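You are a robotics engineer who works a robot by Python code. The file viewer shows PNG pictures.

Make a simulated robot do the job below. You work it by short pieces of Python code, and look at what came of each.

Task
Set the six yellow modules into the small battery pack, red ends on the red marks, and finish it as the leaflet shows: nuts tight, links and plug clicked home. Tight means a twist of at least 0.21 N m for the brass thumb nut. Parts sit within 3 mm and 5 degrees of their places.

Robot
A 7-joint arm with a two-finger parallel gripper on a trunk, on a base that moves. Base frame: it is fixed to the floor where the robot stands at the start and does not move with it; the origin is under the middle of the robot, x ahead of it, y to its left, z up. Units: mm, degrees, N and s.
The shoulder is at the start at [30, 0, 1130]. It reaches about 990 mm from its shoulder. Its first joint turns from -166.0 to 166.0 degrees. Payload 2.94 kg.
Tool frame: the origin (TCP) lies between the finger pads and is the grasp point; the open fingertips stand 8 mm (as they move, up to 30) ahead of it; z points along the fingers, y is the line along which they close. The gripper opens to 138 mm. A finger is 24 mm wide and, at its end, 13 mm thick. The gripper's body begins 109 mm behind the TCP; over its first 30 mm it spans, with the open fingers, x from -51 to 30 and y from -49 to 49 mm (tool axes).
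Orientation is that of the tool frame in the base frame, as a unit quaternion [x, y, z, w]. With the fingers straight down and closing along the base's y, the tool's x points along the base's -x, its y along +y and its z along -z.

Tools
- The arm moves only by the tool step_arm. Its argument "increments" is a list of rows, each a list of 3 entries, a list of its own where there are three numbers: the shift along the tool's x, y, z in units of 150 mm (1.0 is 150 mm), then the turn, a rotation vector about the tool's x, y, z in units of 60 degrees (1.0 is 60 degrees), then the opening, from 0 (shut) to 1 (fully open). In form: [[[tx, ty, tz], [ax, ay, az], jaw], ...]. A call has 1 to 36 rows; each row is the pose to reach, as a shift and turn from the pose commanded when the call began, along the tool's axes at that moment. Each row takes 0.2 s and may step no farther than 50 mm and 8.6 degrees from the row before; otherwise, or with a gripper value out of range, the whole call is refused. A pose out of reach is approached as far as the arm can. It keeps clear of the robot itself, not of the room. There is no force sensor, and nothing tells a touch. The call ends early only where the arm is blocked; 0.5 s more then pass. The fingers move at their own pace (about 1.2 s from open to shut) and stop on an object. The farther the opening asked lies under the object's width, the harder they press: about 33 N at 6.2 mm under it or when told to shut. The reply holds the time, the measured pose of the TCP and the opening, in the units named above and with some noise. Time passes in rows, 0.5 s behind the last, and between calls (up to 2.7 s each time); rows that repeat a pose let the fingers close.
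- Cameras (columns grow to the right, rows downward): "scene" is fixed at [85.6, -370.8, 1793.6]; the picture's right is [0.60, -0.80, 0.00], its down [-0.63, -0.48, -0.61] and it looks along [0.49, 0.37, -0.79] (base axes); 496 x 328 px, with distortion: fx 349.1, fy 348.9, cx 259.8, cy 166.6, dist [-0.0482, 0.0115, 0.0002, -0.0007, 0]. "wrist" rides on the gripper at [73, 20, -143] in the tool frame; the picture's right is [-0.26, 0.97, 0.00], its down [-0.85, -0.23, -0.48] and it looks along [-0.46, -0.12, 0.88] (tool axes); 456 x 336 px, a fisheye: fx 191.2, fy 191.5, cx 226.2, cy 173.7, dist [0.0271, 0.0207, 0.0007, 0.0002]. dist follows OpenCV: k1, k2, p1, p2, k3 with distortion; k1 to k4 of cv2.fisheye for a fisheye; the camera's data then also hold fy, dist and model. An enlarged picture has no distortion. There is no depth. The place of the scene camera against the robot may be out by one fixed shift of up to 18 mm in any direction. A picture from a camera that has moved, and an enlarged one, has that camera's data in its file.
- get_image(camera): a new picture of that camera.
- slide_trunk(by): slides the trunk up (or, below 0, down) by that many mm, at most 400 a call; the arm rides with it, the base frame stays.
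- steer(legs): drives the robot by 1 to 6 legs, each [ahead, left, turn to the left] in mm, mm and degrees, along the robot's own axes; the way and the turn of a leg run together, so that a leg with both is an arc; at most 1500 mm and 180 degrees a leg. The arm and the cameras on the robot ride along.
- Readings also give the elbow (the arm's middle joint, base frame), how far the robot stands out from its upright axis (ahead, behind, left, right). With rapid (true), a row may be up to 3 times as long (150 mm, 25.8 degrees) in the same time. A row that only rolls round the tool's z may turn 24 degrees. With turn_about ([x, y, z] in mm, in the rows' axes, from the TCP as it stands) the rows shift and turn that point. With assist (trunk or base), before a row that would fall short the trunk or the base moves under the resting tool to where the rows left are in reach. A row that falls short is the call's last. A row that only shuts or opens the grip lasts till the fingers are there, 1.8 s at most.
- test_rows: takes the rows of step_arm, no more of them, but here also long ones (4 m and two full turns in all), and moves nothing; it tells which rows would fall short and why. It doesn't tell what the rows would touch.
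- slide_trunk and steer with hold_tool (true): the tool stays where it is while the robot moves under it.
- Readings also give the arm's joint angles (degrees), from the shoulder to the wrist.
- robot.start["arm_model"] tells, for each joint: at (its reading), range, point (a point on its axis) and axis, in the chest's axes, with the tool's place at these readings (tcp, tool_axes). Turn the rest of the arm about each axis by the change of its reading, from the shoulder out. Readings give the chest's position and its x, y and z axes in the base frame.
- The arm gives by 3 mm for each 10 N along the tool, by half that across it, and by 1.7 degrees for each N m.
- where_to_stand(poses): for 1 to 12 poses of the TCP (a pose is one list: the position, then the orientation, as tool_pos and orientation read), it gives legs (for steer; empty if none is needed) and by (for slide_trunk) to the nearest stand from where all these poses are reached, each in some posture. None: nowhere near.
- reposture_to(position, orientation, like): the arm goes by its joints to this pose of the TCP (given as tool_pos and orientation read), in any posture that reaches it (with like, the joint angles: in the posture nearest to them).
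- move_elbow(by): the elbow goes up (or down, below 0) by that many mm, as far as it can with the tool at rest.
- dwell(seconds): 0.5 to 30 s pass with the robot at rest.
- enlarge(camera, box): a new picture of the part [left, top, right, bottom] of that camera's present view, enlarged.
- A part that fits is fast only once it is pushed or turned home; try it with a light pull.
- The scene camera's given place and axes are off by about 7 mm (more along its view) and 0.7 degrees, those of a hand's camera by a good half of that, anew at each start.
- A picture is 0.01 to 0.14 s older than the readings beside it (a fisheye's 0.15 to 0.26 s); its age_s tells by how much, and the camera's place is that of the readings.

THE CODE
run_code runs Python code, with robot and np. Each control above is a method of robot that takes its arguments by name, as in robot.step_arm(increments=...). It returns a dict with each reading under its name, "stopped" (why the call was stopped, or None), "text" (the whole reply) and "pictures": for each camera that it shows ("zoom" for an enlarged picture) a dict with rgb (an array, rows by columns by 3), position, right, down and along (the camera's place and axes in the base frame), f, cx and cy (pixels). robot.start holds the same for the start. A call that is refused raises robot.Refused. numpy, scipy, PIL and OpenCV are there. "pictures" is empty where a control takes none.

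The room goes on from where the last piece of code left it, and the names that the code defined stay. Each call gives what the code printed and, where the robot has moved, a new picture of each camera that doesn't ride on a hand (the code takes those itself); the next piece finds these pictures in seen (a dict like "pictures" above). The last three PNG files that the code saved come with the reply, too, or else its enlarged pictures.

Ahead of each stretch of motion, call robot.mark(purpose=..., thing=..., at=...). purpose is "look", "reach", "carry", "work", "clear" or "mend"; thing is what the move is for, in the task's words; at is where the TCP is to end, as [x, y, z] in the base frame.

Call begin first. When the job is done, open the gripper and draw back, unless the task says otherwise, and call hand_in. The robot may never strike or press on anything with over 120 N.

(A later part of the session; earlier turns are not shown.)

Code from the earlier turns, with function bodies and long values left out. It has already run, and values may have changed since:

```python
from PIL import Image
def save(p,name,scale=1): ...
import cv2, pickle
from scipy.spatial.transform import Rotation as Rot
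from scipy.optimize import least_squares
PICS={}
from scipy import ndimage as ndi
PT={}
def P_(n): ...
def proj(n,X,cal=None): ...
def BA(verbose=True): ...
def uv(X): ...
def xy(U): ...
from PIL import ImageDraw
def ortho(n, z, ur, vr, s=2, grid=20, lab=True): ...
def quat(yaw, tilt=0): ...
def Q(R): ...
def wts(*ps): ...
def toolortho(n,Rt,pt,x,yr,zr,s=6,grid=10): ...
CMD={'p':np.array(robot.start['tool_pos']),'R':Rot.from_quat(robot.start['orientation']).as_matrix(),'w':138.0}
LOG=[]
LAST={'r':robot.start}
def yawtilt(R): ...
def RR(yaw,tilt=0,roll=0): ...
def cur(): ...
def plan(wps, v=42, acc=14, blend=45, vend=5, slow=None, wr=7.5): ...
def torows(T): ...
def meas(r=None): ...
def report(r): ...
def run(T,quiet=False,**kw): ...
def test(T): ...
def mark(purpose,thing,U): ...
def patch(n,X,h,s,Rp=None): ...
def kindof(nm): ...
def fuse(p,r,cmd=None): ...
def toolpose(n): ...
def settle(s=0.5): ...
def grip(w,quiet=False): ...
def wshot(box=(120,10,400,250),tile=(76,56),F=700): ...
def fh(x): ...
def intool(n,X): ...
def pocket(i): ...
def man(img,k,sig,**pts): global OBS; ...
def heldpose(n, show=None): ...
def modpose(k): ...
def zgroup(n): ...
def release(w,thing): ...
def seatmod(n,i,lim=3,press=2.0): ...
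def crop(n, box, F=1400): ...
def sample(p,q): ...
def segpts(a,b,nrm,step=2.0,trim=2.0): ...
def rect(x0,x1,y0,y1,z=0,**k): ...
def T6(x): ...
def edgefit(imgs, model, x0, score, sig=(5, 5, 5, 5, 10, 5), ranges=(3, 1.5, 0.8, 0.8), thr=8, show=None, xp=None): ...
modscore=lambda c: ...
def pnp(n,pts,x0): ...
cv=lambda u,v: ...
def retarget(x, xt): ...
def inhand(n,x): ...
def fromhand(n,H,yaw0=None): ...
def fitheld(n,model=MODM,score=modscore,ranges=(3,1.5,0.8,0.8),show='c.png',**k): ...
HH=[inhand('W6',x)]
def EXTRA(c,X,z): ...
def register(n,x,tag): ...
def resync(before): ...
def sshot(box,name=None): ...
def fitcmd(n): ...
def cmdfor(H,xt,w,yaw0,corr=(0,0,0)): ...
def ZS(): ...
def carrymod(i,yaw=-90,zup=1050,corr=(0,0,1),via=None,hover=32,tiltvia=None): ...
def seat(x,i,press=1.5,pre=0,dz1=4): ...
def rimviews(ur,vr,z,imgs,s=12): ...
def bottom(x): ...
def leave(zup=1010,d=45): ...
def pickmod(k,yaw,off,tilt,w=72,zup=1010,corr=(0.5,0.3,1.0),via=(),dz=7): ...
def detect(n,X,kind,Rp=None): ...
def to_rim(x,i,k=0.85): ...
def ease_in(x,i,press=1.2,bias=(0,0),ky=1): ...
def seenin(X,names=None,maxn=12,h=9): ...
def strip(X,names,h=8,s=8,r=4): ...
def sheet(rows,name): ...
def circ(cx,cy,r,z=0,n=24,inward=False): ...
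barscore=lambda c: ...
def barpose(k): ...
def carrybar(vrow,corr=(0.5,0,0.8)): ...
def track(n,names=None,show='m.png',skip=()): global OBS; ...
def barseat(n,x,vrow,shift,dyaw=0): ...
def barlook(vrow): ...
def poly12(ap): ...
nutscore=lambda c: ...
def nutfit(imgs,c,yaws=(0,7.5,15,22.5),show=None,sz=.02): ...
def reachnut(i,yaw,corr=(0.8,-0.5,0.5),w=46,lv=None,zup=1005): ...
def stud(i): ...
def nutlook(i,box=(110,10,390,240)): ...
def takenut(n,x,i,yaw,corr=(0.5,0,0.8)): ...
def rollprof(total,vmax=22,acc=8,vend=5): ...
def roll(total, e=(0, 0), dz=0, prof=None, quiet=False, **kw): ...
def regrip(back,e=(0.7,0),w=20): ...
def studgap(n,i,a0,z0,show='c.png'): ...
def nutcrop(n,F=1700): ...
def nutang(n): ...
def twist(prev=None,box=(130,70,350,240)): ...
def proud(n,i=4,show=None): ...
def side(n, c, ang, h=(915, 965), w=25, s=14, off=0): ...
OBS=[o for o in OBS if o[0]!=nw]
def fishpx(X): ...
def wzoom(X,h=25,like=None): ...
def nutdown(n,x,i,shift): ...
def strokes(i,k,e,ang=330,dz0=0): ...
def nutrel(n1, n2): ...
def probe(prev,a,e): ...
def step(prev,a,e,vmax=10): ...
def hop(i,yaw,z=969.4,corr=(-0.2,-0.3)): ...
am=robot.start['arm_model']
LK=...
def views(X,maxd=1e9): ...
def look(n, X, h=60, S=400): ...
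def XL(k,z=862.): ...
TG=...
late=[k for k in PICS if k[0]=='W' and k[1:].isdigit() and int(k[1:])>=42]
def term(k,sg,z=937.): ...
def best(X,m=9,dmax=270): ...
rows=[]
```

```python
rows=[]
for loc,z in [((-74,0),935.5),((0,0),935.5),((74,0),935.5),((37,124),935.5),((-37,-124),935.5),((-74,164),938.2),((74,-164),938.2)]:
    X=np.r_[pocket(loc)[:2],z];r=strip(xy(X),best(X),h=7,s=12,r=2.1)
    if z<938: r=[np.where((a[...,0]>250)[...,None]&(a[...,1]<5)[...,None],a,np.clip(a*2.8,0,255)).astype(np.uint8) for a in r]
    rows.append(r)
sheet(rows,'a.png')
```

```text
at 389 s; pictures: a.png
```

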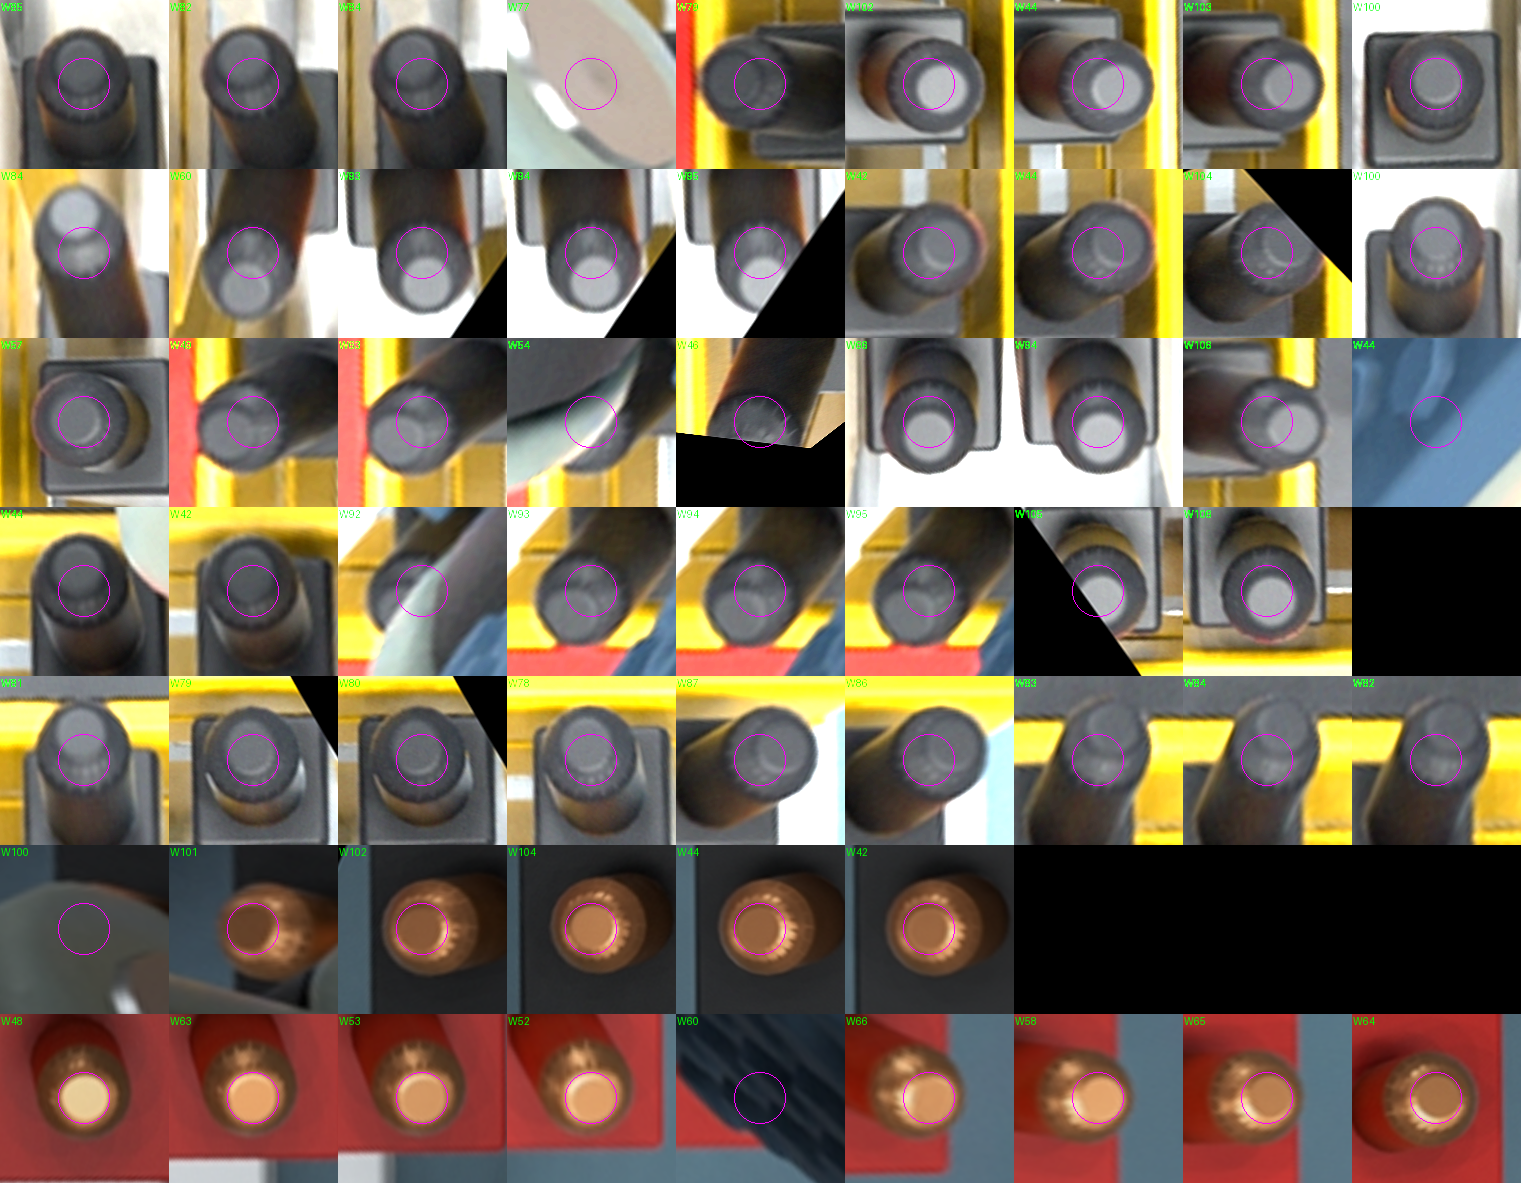

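```python
BUMP={'L1':[-28,0,28],'L2':[-28,0,28],'L3':[-28,0,28],'L4':[-37,0,37],'L5':[-37,0,37],'red':[-20,20],'blk':[-20,20]}
def bumpm(k,r=6.): return sum([circ(b,0,r,0,n=32) for b in BUMP[k]],[])
def lum(c): return 60*np.log(c@np.array([.6,.3,.1])+8)
def ringmap(n,X,h,s=4,r=6.):
    a,A,B=patch(n,X,h+8,s);g=ndi.gaussian_filter(lum(a.astype(float)),1.0);gy,gx=np.gradient(g);valid=ndi.minimum_filter(a.sum(2),7)>0
    gy=np.clip(gy*valid,-3,3);gx=np.clip(gx*valid,-3,3);acc=np.zeros_like(g)
    for t in np.arange(32)*np.pi/16:
        d=-(gx*np.cos(t)+gy*np.sin(t));acc+=ndi.shift(np.clip(d,-.5,1.2),(-r*s*np.sin(t),-r*s*np.cos(t)),order=1)
    return acc/32,A,B
def coarse(k,n,x0,h=55,dm=14,da=20):
    X=xy(np.array(x0[:3],float));acc,A,B=ringmap(n,X,h);s=4;c=acc.shape[0]//2;bst=None
    for a in np.arange(x0[3]-da,x0[3]+da+.1,.75):
        S=sum(ndi.shift(acc,(b*np.cos(np.radians(a))*s,b*np.sin(np.radians(a))*s),order=1)[c-dm*s:c+dm*s+1,c-dm*s:c+dm*s+1] for b in BUMP[k])
        i,j=np.unravel_index(S.argmax(),S.shape)
        if bst is None or S[i,j]>bst[0]: bst=(S[i,j],x0[0]-(i-dm*s)/s,x0[1]-(j-dm*s)/s,a)
    return np.array([bst[1],bst[2],x0[2],bst[3],0,0]),round(bst[0],2)
IM={'L1':['W97','W11','W5'],'L2':['W97','W28','W40','W22'],'L3':['W28','W11','W22','W97'],'L4':['W2','W75','W18','W44'],'L5':['W22','W28'],'red':['W44','W2','W18'],'blk':['W18','W97','W2']}
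LX={}
for k in IM:
    print(k)
    for n in IM[k]: print('  ',n,*coarse(k,n,[*LK[k][:2],869,LK[k][2] if k!='red' else -60],da=20 if k!='red' else 40))
```

```text
L1
   W97 [536.5  510.   869.    88.75   0.     0.  ] 2.11
   W11 [537.   507.25 869.    88.75   0.     0.  ] 1.58
   W5 [538.   509.75 869.    88.     0.     0.  ] 1.77
L2
   W97 [660.25 439.25 869.    97.75   0.     0.  ] 1.43
   W28 [667. 430. 869.  97.   0.   0.] 1.82
   W40 [665.5  432.75 869.    97.     0.     0.  ] 1.34
   W22 [666.75 431.25 869.    97.     0.     0.  ] 1.55
L3
   W28 [653.25 548.75 869.    -0.5    0.     0.  ] 2.05
   W11 [656.   547.   869.    -1.25   0.     0.  ] 1.69
   W22 [653.25 549.75 869.    -0.5    0.     0.  ] 1.74
   W97 [655.5 549.5 869.   -2.    0.    0. ] 1.48
L4
   W2 [605.25 197.   869.    15.     0.     0.  ] 1.78
   W75 [613.75 203.   869.    -0.75   0.     0.  ] 1.2
   W18 [626.   204.25 869.    -2.25   0.     0.  ] 1.39
   W44 [608.   187.   869.    15.75   0.     0.  ] 1.67
L5
   W22 [934.   479.25 869.     1.75   0.     0.  ] 1.66
   W28 [931. 493. 869.   1.   0.   0.] 1.76
red
   W44 [496.25 176.25 869.   -64.75   0.     0.  ] 1.05
   W2 [481.75 186.   869.   -85.75   0.     0.  ] 1.21
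   W18 [495.25 194.   869.   -36.25   0.     0.  ] 1.16
blk
   W18 [488.75 343.25 869.    70.     0.     0.  ] 0.92
   W97 [485.25 346.75 869.   108.25   0.     0.  ] 0.99
   W2 [462.25 339.75 869.   109.75   0.     0.  ] 0.66
at 389 s; pictures: none, as the robot has not moved
```

```python
def orth(k,n,z=871,h=60,s=3.3):
    u,v=LK[k][:2];a=ortho(n,z,(u-h,u+h),(v-h,v+h),s,20)[:390,:390];im=Image.fromarray(a);ImageDraw.Draw(im).text((300,370),k+' '+n,fill=(0,255,0));return np.array(im)
sheet([[orth('L2',n) for n in ['W97','W28','W40','W90']],[orth('L4',n) for n in ['W2','W75','W18','W44']],[orth('L5',n) for n in ['W22','W28','S0']]],'a.png')
sheet([[orth('red',n) for n in ['W44','W2','W18','W101']],[orth('blk',n) for n in ['W18','W97','W2','W5']]],'b.png')
```

```text
at 389 s; pictures: a.png, b.png
```

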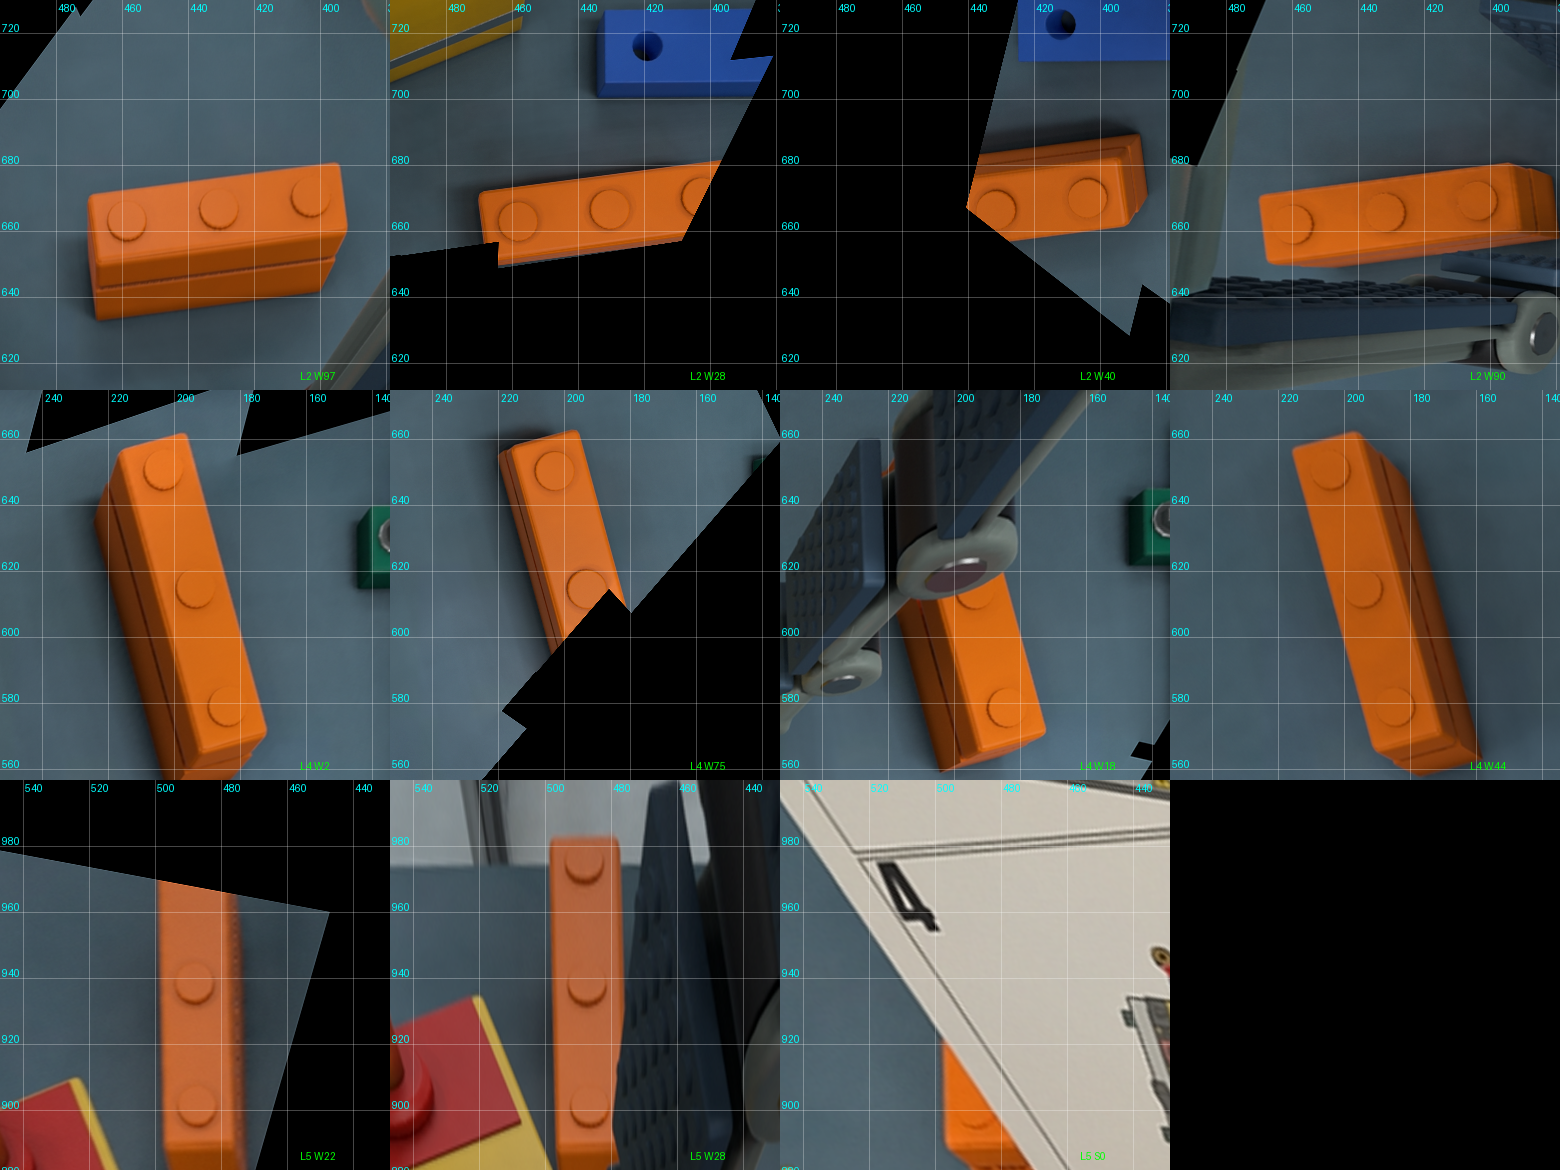

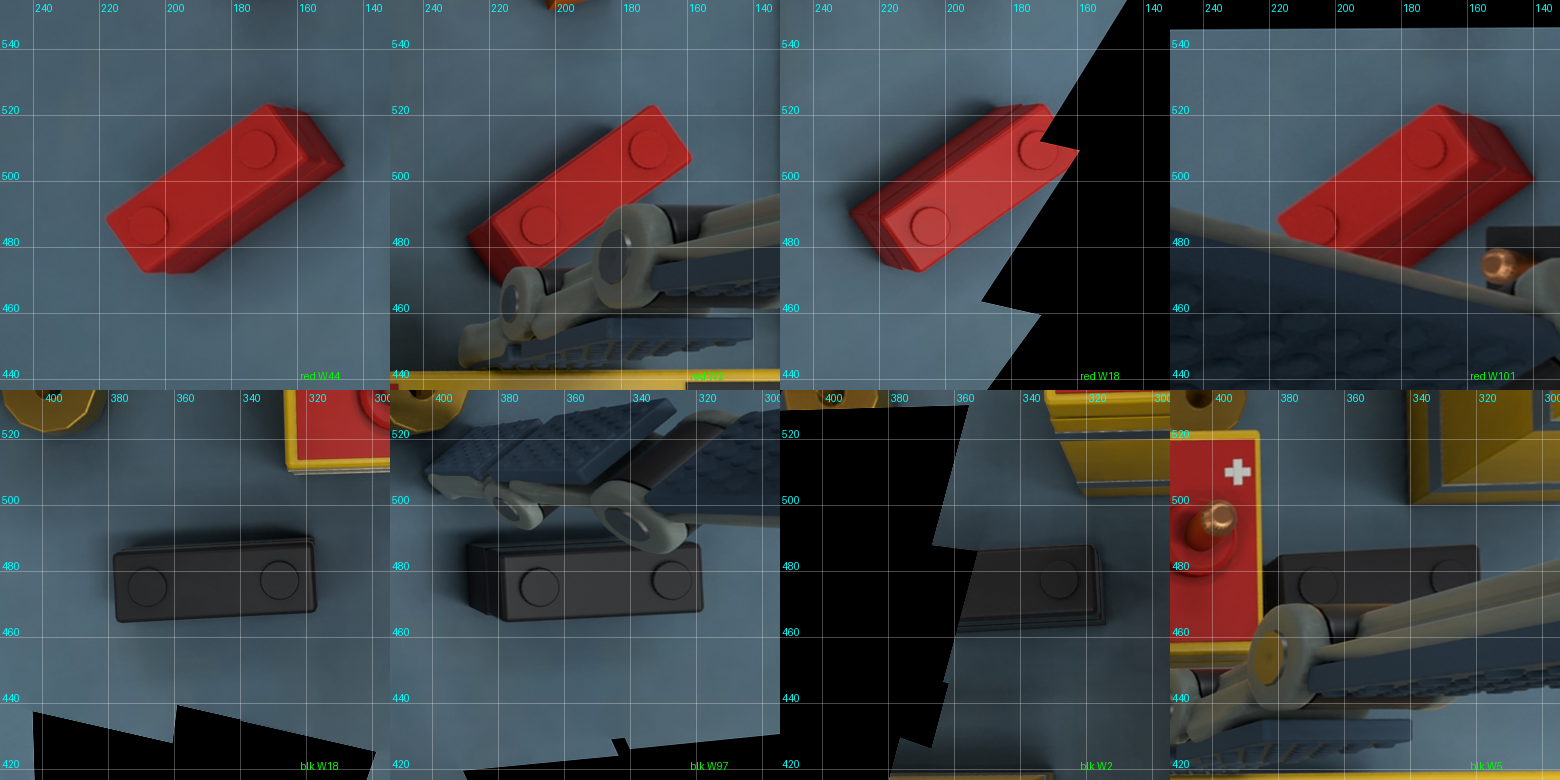

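```python
LX={'L1':[537,508.7,871,88.6],'L2':[666.5,430.8,871,97.3],'L3':[654,548,871,-.8],'L4':[614.5,193.7,871,15.5],'L5':[938,488,871,.7],'red':[498,188.5,871,-55.1],'blk':[476.2,348.5,871,93]}
for k in LX:
    x,c,e=edgefit(IM[k],bumpm(k,5.9),np.r_[LX[k],0,0],lum,sig=(5,5,1 if k=='L5' else 3,5,.01,.01),ranges=(1.2,.8,.6),thr=2,show={'L1':'a.png','blk':'b.png'}.get(k));LX[k]=x;print(k,x,c,round(e,2))
def partview(n,x,off,ax,h,s=12):
    # plane through the part: ax 'end' (x=off) or 'side' (y=off) or 'top' (z=off)
    R,t=T6(x);A,B=np.meshgrid(np.arange(h[0],h[1],1/s),np.arange(h[3],h[2],-1/s));O=np.full_like(A,off)
    P={'end':[O,A,B],'side':[A,O,B],'top':[A,B,O]}[ax];q=proj(n,np.stack(P,-1)@R.T+t).astype(np.float32)
    im=Image.fromarray(cv2.remap(P_(n)[0]['rgb'],q[...,0],q[...,1],cv2.INTER_CUBIC));dr=ImageDraw.Draw(im,'RGBA')
    for a in range(int(np.ceil(h[0]/5)*5),int(h[1])+1,5): xx=(a-h[0])*s;dr.line([xx,0,xx,im.height],fill=(255,255,255,60));dr.text((xx+2,2),str(a),fill=(0,255,255,255))
    for b in range(int(np.ceil(h[2]/5)*5),int(h[3])+1,5): yy=(h[3]-b)*s;dr.line([0,yy,im.width,yy],fill=(255,255,255,60));dr.text((2,yy-11),str(b),fill=(0,255,255,255))
    return np.array(im)
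save(np.vstack([partview('W18',LX['blk'],-1,'top',(-45,45,-15,15),14),partview('W97',LX['L1'],-1,'top',(-45,45,-15,15),14),partview('W97',LX['L2'],10.5,'side',(-45,45,-27,5),14)]),'c.png')
```

```text
L1 [536.18 509.47 871.61  88.43   0.     0.  ] [96, 94, 87] 0.72
L2 [666.31 430.79 871.91  97.43   0.     0.  ] [71, 80, 36, 58] 0.84
L3 [652.9  547.81 871.52  -1.1   -0.     0.  ] [73, 75, 60, 71] 0.79
L4 [614.57 193.89 871.76  15.09   0.    -0.  ] [69, 50, 45, 61] 0.59
L5 [938.24 487.67 871.29   1.22  -0.     0.  ] [42, 48] 0.28
red [498.5  188.39 871.49 -54.9    0.    -0.  ] [51, 53, 41] 0.58
blk [476.94 348.13 871.43  92.97  -0.     0.  ] [38, 39, 23] 0.59
at 389 s; pictures: c.png
```

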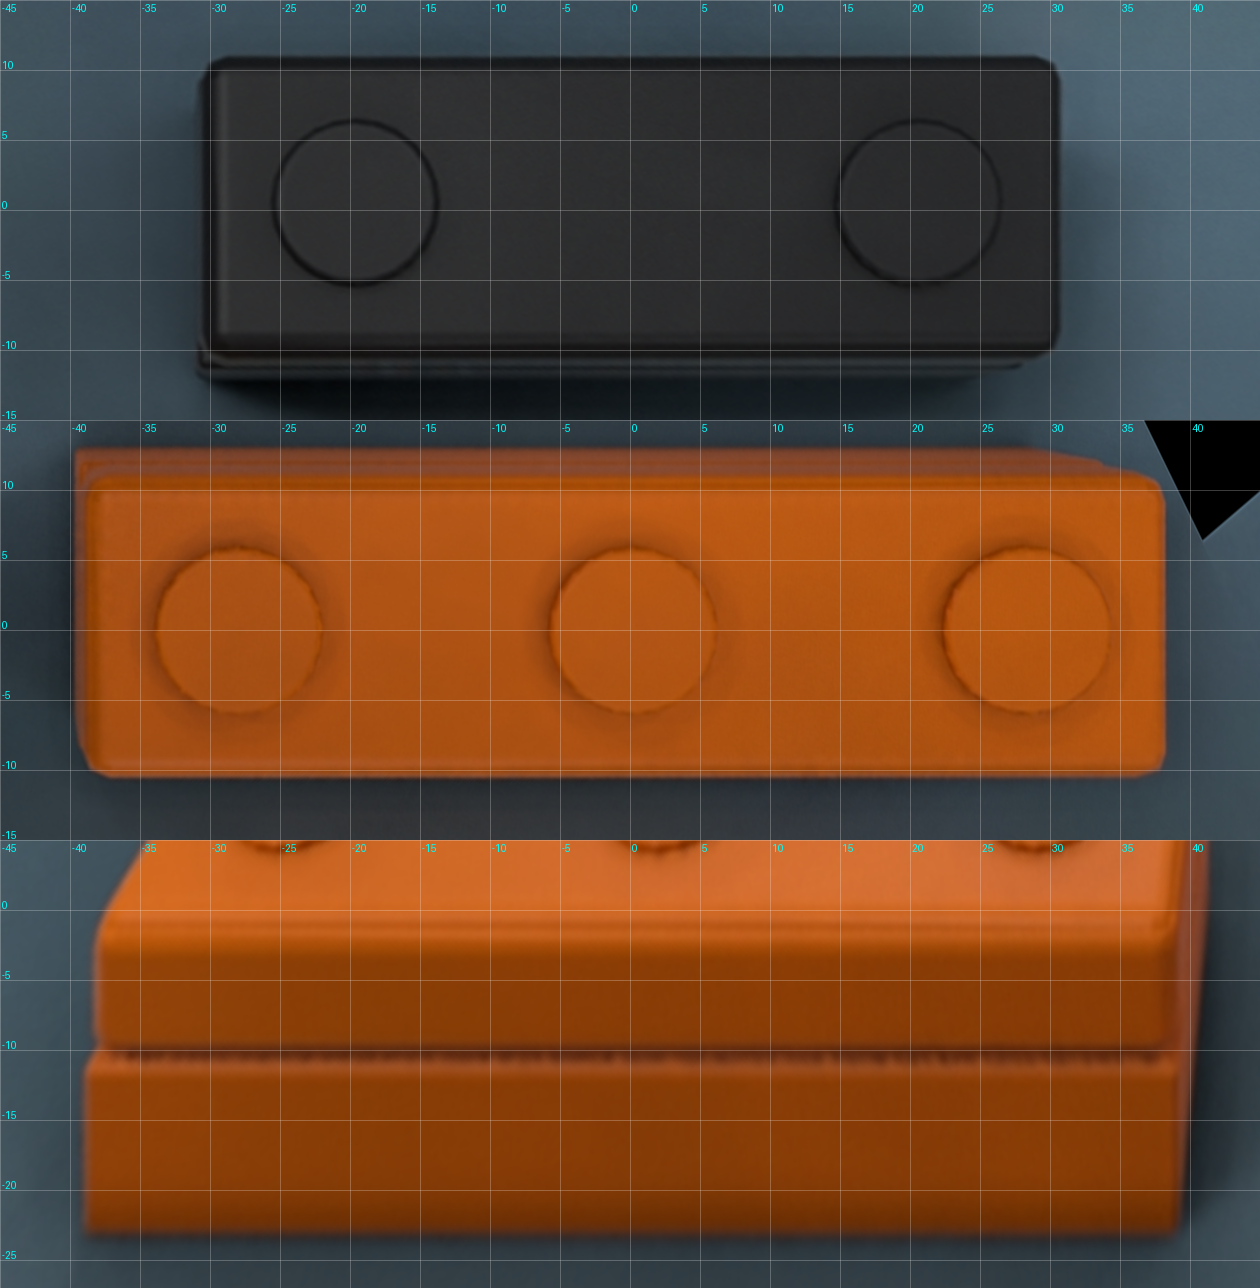

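```python
def FK(J,r=None):
    r=r or LAST['r'];P=np.array(am['point'],float);A=np.array(am['axis'],float);R=np.eye(3);t=np.zeros(3);pts=[]
    for i in range(7):
        pts.append(R@P[i]+t);Ri=Rot.from_rotvec(A[i]/np.linalg.norm(A[i])*np.radians(J[i]-am['at'][i])).as_matrix();t=t+R@(P[i]-Ri@P[i]);R=R@Ri
    C=np.array(r['chest axes']).T;c=np.array(r['chest position']);return C@R@np.array(am['tool_axes']).T,C@(R@am['tcp']+t)+c,np.array(pts)@C.T+c
def IK(q,J0,w=1e-3):
    Rt=RR(*q[3:6]);pt=xy(np.array(q[:3],float));rg=np.array(am['range']);J0=np.array(J0,float)
    def f(J): R,p,_=FK(J);return np.r_[p-pt,Rot.from_matrix(R.T@Rt).as_rotvec(degrees=True)*3,(J-J0)*w]
    s=least_squares(f,np.clip(J0,rg[:,0]+.1,rg[:,1]-.1),bounds=(rg[:,0],rg[:,1]));return s.x,np.linalg.norm(s.fun[:6])
J=np.array(LAST['r']['joint angles']);print(J,uv(FK(J)[1]),yawtilt(FK(J)[0]))
Ja,_=IK([665,7,1020,-66,0,0],J)
for q,like in [([614.6,193.9,960,15,0,0],[5,25,0,110,0,45,-20]),([614.6,193.9,1000,15,0,0],[5,25,0,110,0,45,-20]),([614.6,193.9,960,15,0,0],[-30,25,-40,110,30,45,0])]:
    Jb,er=IK(q,like);print(Jb,er)
    for s in np.linspace(0,1,9):
        R,p,pts=FK(Ja+(Jb-Ja)*s);print('   ',uv(p).round(0),yawtilt(R).round(0),uv(pts[3]).round(0))
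for tilt in (20,25,28,30):
    q=[938.2-21*np.sin(np.radians(tilt)),487.7,884,1.2,tilt,0];print(tilt,IK(q,[-18,80,0,30,0,50,18]))
```

```text
[-117.3  -48.2 -121.3   90.8  -43.7   66.4   71. ] [664.93   8.25 968.98] [-64.93  -0.12   0.28]
[  4.98  21.78  -0.07 112.55   0.06  45.66 -19.76] 1.4857030799960274e-06
    [ 665.    7. 1020.] [-66.   0.   0.] [ 323.    7. 1374.]
    [ 663.    7. 1124.] [-59.   6.  11.] [ 254.   21. 1415.]
    [ 651.   26. 1209.] [-50.  16.  15.] [ 200.   59. 1448.]
    [ 643.   62. 1256.] [-39.  25.  11.] [ 171.  112. 1472.]
    [ 644.  103. 1258.] [-24.  29.   2.] [ 170.  168. 1487.]
    [ 652.  138. 1215.] [-10.  25.  -8.] [ 195.  215. 1491.]
    [ 655.  160. 1140.] [  1.  17. -12.] [ 240.  242. 1486.]
    [ 643.  175. 1048.] [ 8.  7. -9.] [ 292.  243. 1473.]
    [615. 194. 960.] [15. -0.  0.] [ 341.  217. 1452.]
[  4.99  18.01  -0.06 110.32   0.05  51.65 -19.75] 2.147838397872649e-06
    [ 665.    7. 1020.] [-66.   0.   0.] [ 323.    7. 1374.]
    [ 660.    6. 1123.] [-59.   6.  11.] [ 254.   18. 1413.]
    [ 646.   22. 1207.] [-50.  15.  15.] [ 200.   54. 1445.]
    [ 635.   56. 1257.] [-39.  23.  12.] [ 169.  104. 1469.]
    [ 633.   97. 1265.] [-26.  27.   3.] [ 164.  158. 1485.]
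    [ 639.  133. 1232.] [-12.  24.  -6.] [ 184.  205. 1491.]
    [ 643.  158. 1165.] [ -1.  17. -10.] [ 224.  234. 1489.]
    [ 636.  175. 1082.] [ 8.  7. -8.] [ 273.  239. 1479.]
    [ 615.  194. 1000.] [15.  0. -0.] [ 320.  218. 1462.]
[-22.7   25.18 -33.52 112.54  18.59  47.58 -35.69] 1.977136425085934e-05
    [ 665.    7. 1020.] [-66.   0.   0.] [ 323.    7. 1374.]
    [ 661.   18. 1109.] [-57.   4.   9.] [ 265.   26. 1415.]
    [ 652.   43. 1178.] [-47.  11.  13.] [ 220.   63. 1448.]
    [ 644.   79. 1219.] [-35.  18.  12.] [ 194.  114. 1472.]
    [ 643.  120. 1224.] [-22.  22.   6.] [ 189.  169. 1487.]
    [ 647.  155. 1193.] [-10.  21.  -1.] [ 207.  220. 1491.]
    [ 649.  178. 1132.] [ 1. 15. -5.] [ 243.  260. 1485.]
    [ 640.  189. 1050.] [ 9.  7. -5.] [ 293.  282. 1469.]
    [615. 194. 960.] [15. -0. -0.] [ 349.  283. 1444.]
20 (array([-21.59,  77.91,  -3.98,  23.07,  -3.44,  60.29,  21.75]), np.float64(3.3255859829434587e-05))
25 (array([-23.75,  69.34,  -6.41,  42.14,  -4.28,  45.37,  24.24]), np.float64(2.3797384481012596e-05))
28 (array([-25.29,  66.58,  -8.31,  49.05,  -4.61,  38.65,  25.8 ]), np.float64(3.248008211229841e-05))
30 (array([-26.48,  65.18,  -9.83,  52.94,  -4.68,  34.51,  26.87]), np.float64(3.683608703035056e-05))
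at 389 s; pictures: none, as the robot has not moved
```

```python
def reposture(q,like):
    R=RR(*q[3:6]);p=xy(np.array(q[:3],float));r=robot.reposture_to(position=p.tolist(),orientation=Rot.from_matrix(R).as_quat().tolist(),like=[float(a) for a in like])
    LAST['r']=r;CMD.update(p=p,R=R,e=np.array(q[3:6],float));LOG.append((cur(),{k:v for k,v in r.items() if k!='pictures'}));report(r);return r
release(42,'brass thumb nut')
q=cur();q[2]=1010;run(plan([q],vend=10))
x=LX['L4'];mark('reach','long orange link',[x[0],x[1],882])
try:
    r=reposture([x[0],x[1],945,x[3],0,0],[5,23,0,113,0,44,-20]);print(r['text'])
except robot.Refused as ex: print('refused',ex)
```

```text
t 390.5 meas [ 663.51    6.09 1009.8   -65.81    0.01    0.16   42.1 ] meas-cmd [-0.69 -0.94 -0.2   0.19  0.01  0.16] J [-116.6, -44.6, -119.9, 88.4, -40.0, 70.5, 69.4] 
t 395.2 meas [615.17 194.06 945.4   15.07   0.12  -0.11  42.1 ] meas-cmd [ 0.61  0.17  0.4  -0.02  0.12 -0.11] J [4.4, 23.3, -0.7, 113.2, 0.4, 43.4, -20.1] 
t: 395.2
tool_pos: [644.5, -26.8, 945.4]
orientation: [0.042, 0.999, -0.001, 0.001]
grip_width: 42.1
joint angles: [4.4, 23.3, -0.7, 113.2, 0.4, 43.4, -20.1]
elbow: [400.0, 85.3, 1445.8]
trunk travel left (down, up): [-350.0, 104.0]
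robot x, y, heading: [215.1, 166.3, -19.5]
stands out: [522.0, 283.0, 283.0, 283.0]
chest position: [215.7, 166.1, 1130.0]
chest axes: [[0.9423, -0.3349, 0.0], [0.3349, 0.9423, 0.0001], [0.0, -0.0001, 1.0]]
at 395 s; pictures: scene
```

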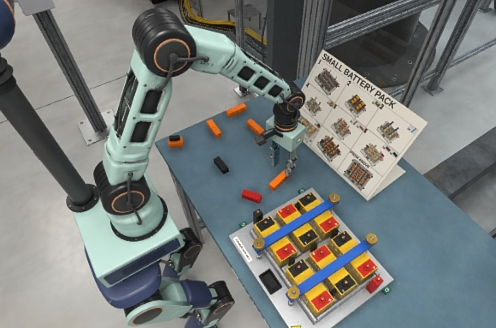

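```python
n=wshot((60,10,420,290));track(n,show=None);print(n,sum(o[0]==n for o in OBS));save(PICS[n],'a.png',.5)
x,c,e=edgefit([n],bumpm('L4',5.9),np.r_[LX['L4'][:2],871.5,LX['L4'][3:]],lum,sig=(5,5,.01,5,.01,.01),ranges=(1.8,1.2,.8,.6),thr=2,show='b.png');print(x,c,e,fitcmd(n))
sn=sshot((280,80,430,205));save(PICS[sn],'c.png',1.5)
```

```text
W108 4
[615.6  194.75 871.5   15.44   0.     0.  ] [96] 0.7500260508804271 [ 0.69 -0.04  0.03 -0.16  0.22 -0.14]
at 395 s; pictures: a.png, b.png, c.png
```

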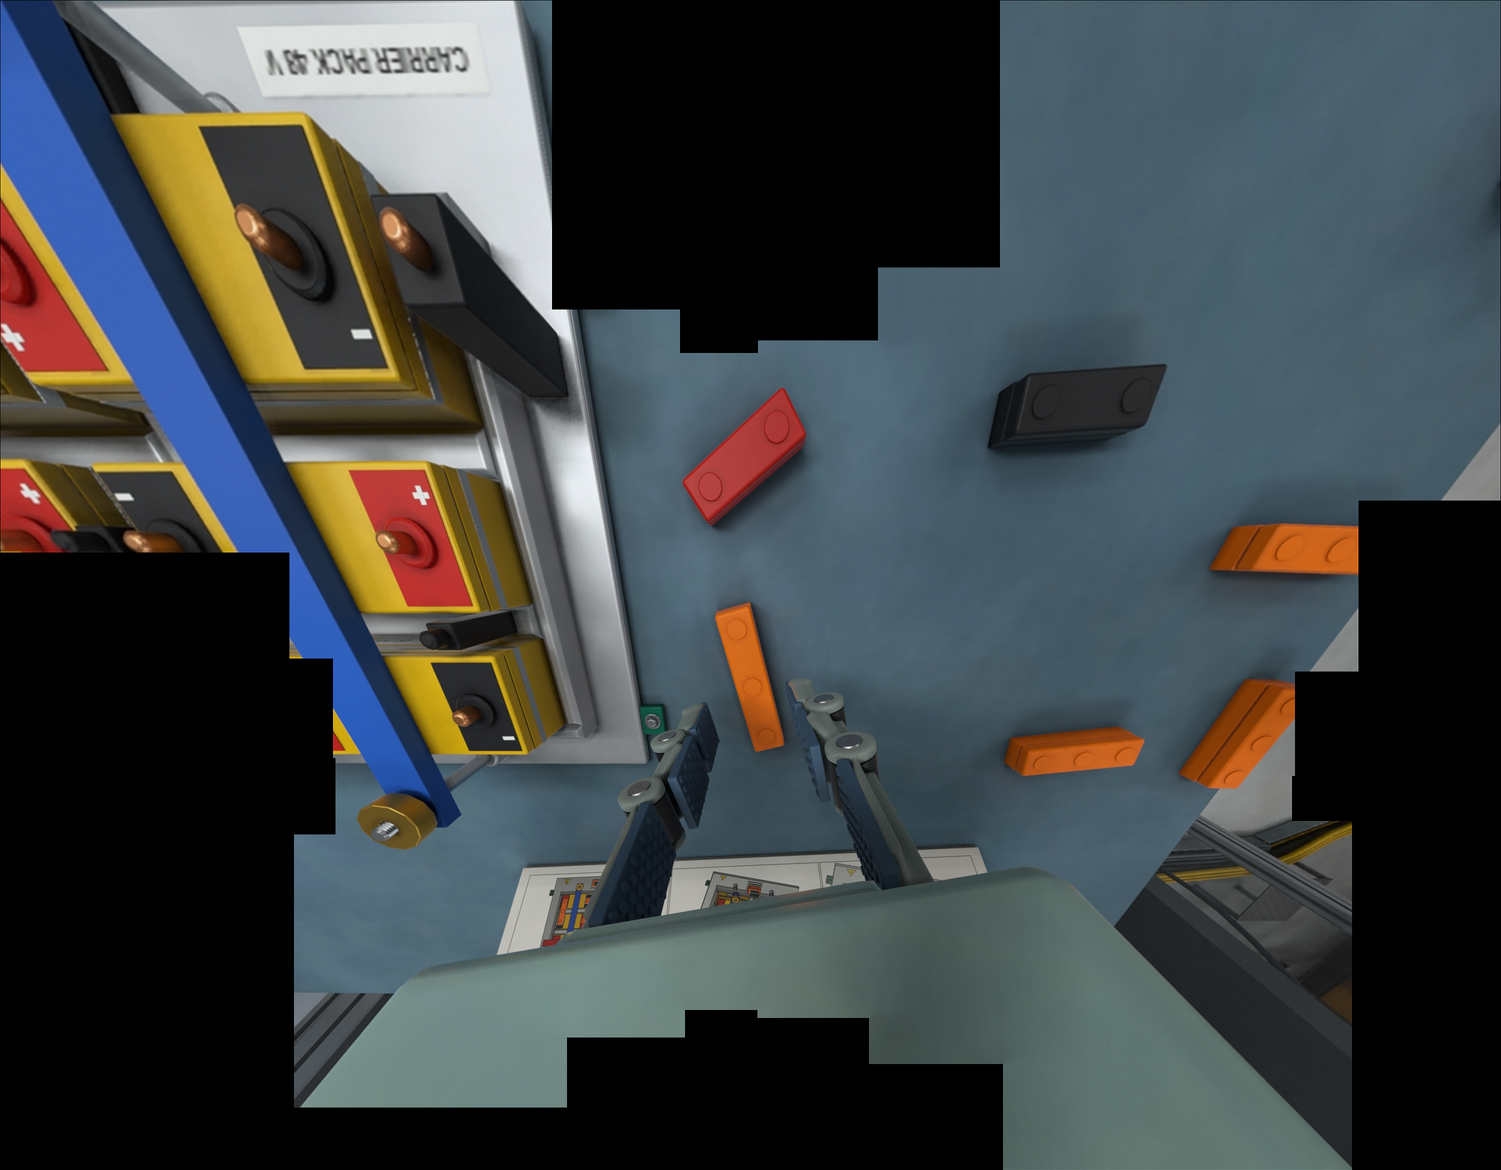

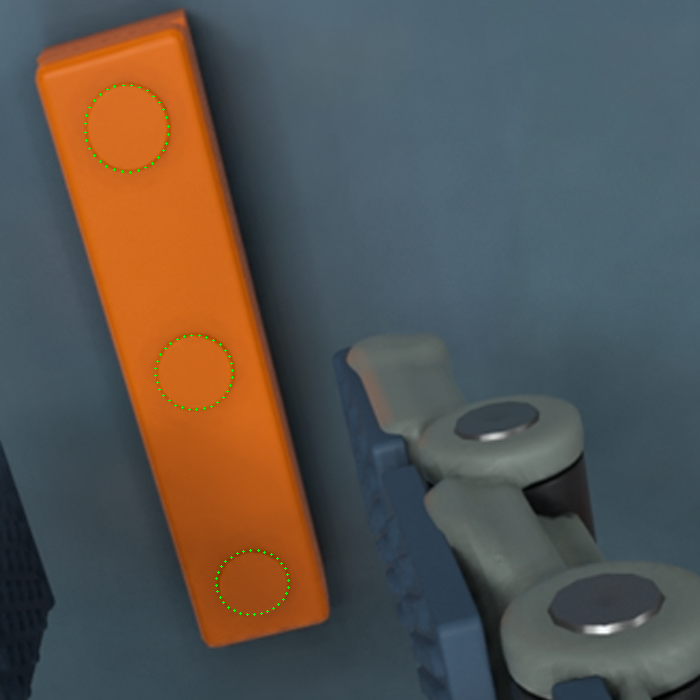

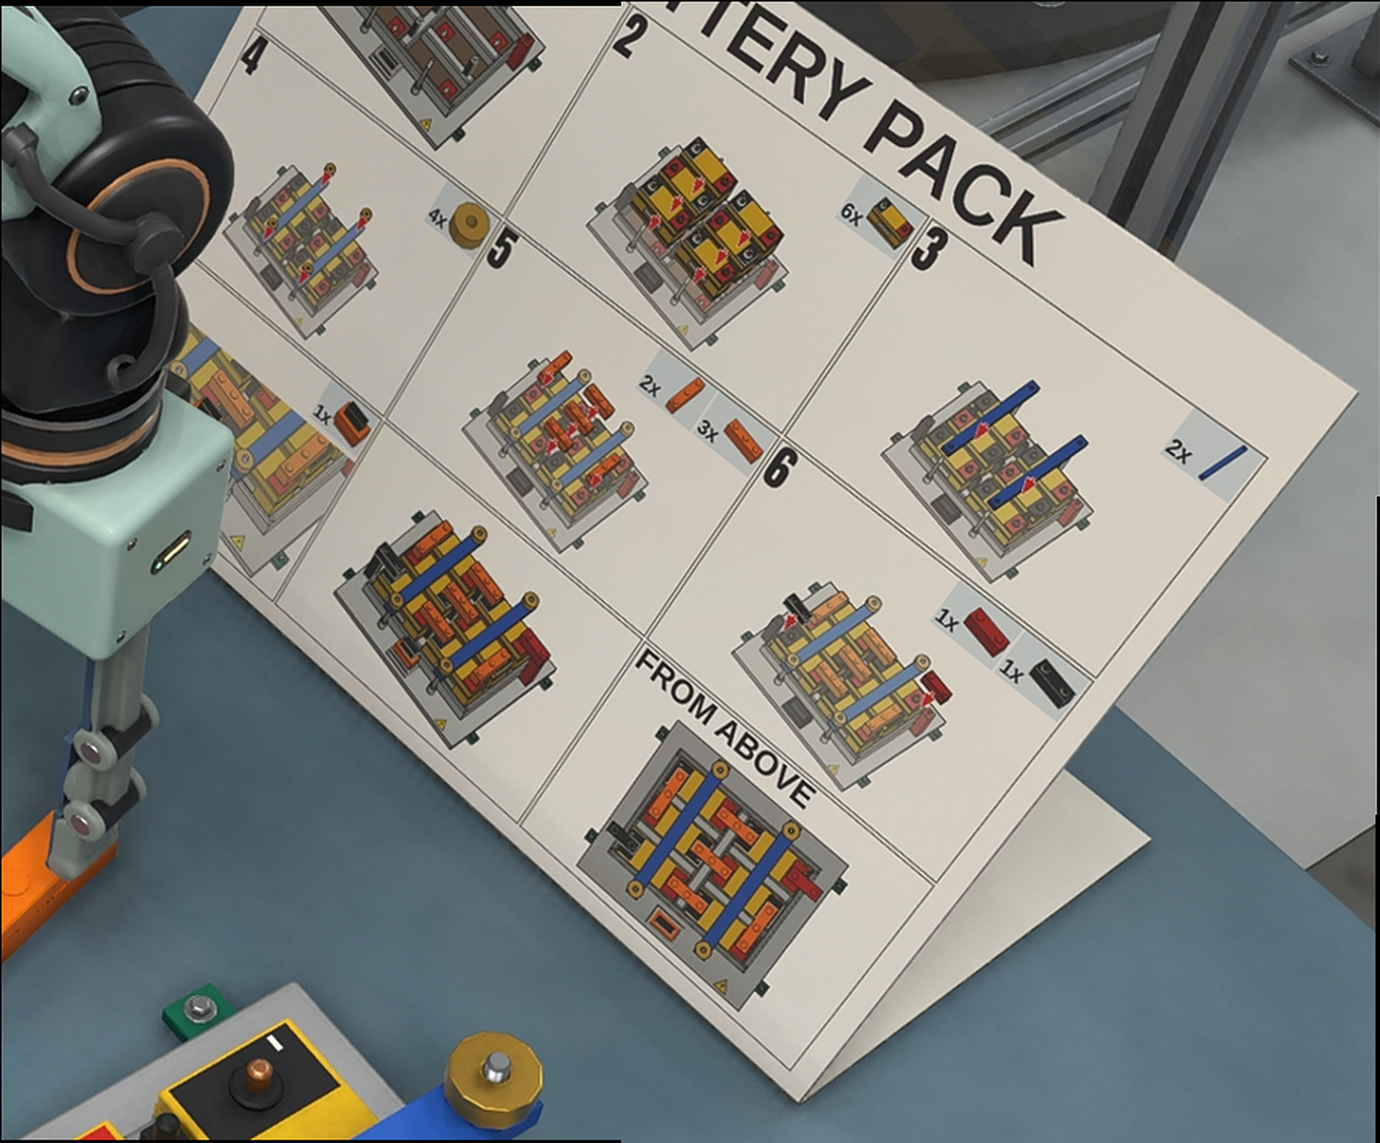

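```python
BA(False)
def linkgrab(k,show='b.png'):
    n=wshot((130,50,360,250));track(n,show=None);BA(False);q=cur();x0=np.r_[LX[k][:2],871.5,LX[k][3],0,0]
    Rt,pt=toolpose(n);R,t=T6(x0);t=t-Rt[:,1]*((t-pt)@Rt[:,1]);x0[:2]=uv(t)[:2];x0[3]+=(q[3]-x0[3]+90)%180-90
    x,c,e=edgefit([n],bumpm(k,5.85),x0,lum,sig=(5,5,.5,5,.01,.01),ranges=(2,1.4,.8,.6,.6),thr=2,show=show);H=inhand(n,x);HH[0]=H;save(PICS[n],'a.png',.6)
    print(n,'fit-cmd',fitcmd(n),sum(o[0]==n for o in OBS),'link',x,c,round(e,2),'in hand',H[1],Rot.from_matrix(H[0]@np.diag([-1.,1,-1])).as_euler('ZYX',degrees=True));return n,x
x=LX['L4'];tgt=np.r_[x[0],x[1]+.4,882.3,15.3,0,0,38]
run(plan([tgt],v=24,acc=10,vend=3),quiet=True);grip(12);report(settle());n,x=linkgrab('L4')
```

```text
t 397.4 meas [614.41 194.1  882.7   15.53  -0.     0.    22.1 ] meas-cmd [-0.15 -0.19  0.4   0.23 -0.    0.  ] J [4.6, 30.6, -0.4, 114.8, 0.4, 34.7, -20.4] 
t 397.9 meas [614.41 194.1  882.7   15.53  -0.     0.    22.1 ] meas-cmd [-0.15 -0.19  0.4   0.23 -0.    0.  ] J [4.6, 30.6, -0.4, 114.8, 0.4, 34.7, -20.4] 
W110 fit-cmd [-0.15  0.31  0.08  0.07  0.07  0.02] 0 link [614.62 194.6  872.02  15.51  -0.     0.  ] [94] 0.58 in hand [-0.18 -0.06 10.36] [-0.14  0.07  0.02]
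at 398 s; pictures: scene, b.png, a.png
```

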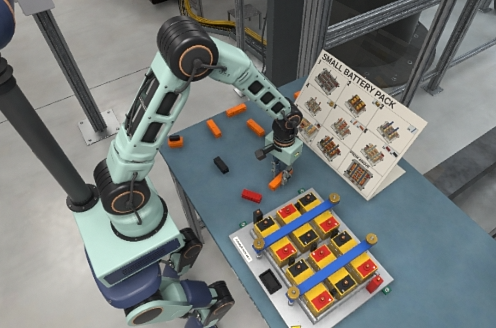

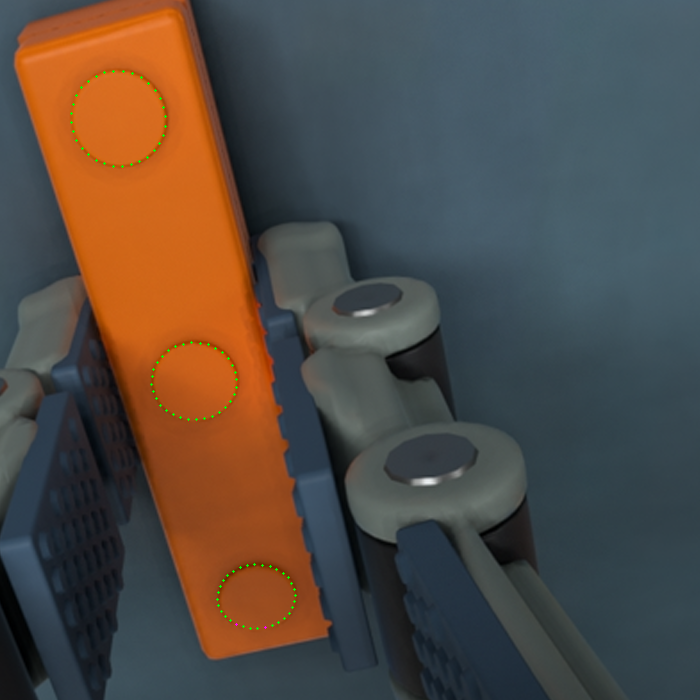

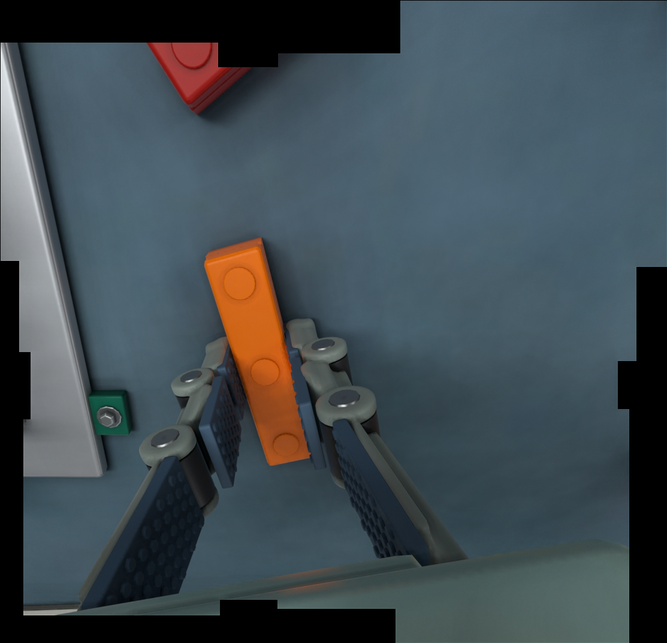

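```python
def seatof(pins,yaw0,z=951.):
    P=np.array([p[:2] for p in pins]);d=P[-1]-P[0];a=np.degrees(np.arctan2(d[1],d[0]));a+=180*np.round((yaw0-a)/180);return np.r_[P.mean(0),z,a,0,0]
SEAT={'L4':seatof([term('2','+'),pocket((37,124)),term('3','-')],0),'L5':seatof([term('4','+'),pocket((-37,-124)),term('5','-')],0),
      'L2':seatof([term('3','+'),pocket((74,0)),term('6','-')],-90),'L3':seatof([term('2','-'),pocket((0,0)),term('5','+')],-90),'L1':seatof([term('1','+'),pocket((-74,0)),term('4','-')],-90),
      'red':seatof([term('6','+'),pocket((74,-164))],-90),'blk':seatof([term('1','-'),pocket((-74,164))],-90)}
for k in SEAT: print(k,SEAT[k])
def linklook(k,box=(70,10,400,260),free=False):
    n=wshot(box);track(n,show='b.png');BA(False);save(PICS[n],'a.png',.6)
    x0=fromhand(n,HH[0]);x,c,e=edgefit([n],bumpm(k,5.85),x0,lum,sig=(5,5,3,5,3,.3) if free else (5,5,.1,5,.1,.1),ranges=(1.6,1.2,.8,.6,.6),thr=2,show='c.png')
    H=inhand(n,x);d=x-SEAT[k];d[3]=(d[3]+90)%180-90
    print(n,'fit-cmd',fitcmd(n),sum(o[0]==n for o in OBS),'marks; link',x,c,round(e,2),'moved in hand',H[1]-HH[0][1],Rot.from_matrix(H[0]@HH[0][0].T).as_rotvec(degrees=True),'\n   link-seat',d);return n,x
k='L4';xt=SEAT[k]+[0,0,15,0,0,0];tgt=cmdfor(HH[0],xt,12,0);q=cur()
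T=plan([np.r_[q[:2],1000,q[3:]],np.r_[tgt[:2],1000,tgt[3:]],tgt],blend=[60,22],slow=(8,8),vend=3);test(T);print(T[:,:4].round(0))
mark('carry','long orange link',tgt-[0,0,15,0,0,0,0]);run(T,quiet=True);report(settle());n,x=linklook(k)
```

```text
L4 [573.19  54.73 951.    -0.31   0.     0.  ]
L5 [ 500.6  -193.87  951.     -0.31    0.      0.  ]
L2 [611.02 -68.97 951.   -88.39   0.     0.  ]
L3 [537.01 -69.57 951.   -90.76   0.     0.  ]
L1 [462.63 -69.76 951.   -89.56   0.     0.  ]
red [ 612.3  -212.72  951.    -90.53    0.      0.  ]
blk [461.71  74.19 951.   -90.41   0.     0.  ]
10 every row is in reach
[[ 615.  194.  892.   15.]
 [ 615.  194.  914.   15.]
 [ 614.  194.  947.   15.]
 [ 611.  182.  983.   14.]
 [ 601.  149.  999.   10.]
 [ 590.  112. 1000.    6.]
 [ 580.   79. 1000.    2.]
 [ 574.   59.  993.    0.]
 [ 573.   55.  983.   -0.]
 [ 573.   55.  976.   -0.]]
t 401.0 meas [574.36  53.49 974.6   -0.62   0.23   0.04  22.1 ] meas-cmd [ 1.36 -1.3  -1.76 -0.17  0.16  0.02] J [17.7, 19.5, -7.8, 112.8, 3.7, 47.6, -26.7] 
W111 fit-cmd [ 0.23 -1.35 -0.62 -0.17  0.16 -0.08] 9 marks; link [573.54  53.44 965.38  -0.44  -0.26  -0.05] [95] 0.6 moved in hand [-0.09  0.07 -0.  ] [-0.03 -0.1  -0.05] 
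   link-seat [ 0.35 -1.29 14.38 -0.13 -0.26 -0.05]
at 401 s; pictures: scene, b.png, a.png, c.png
```

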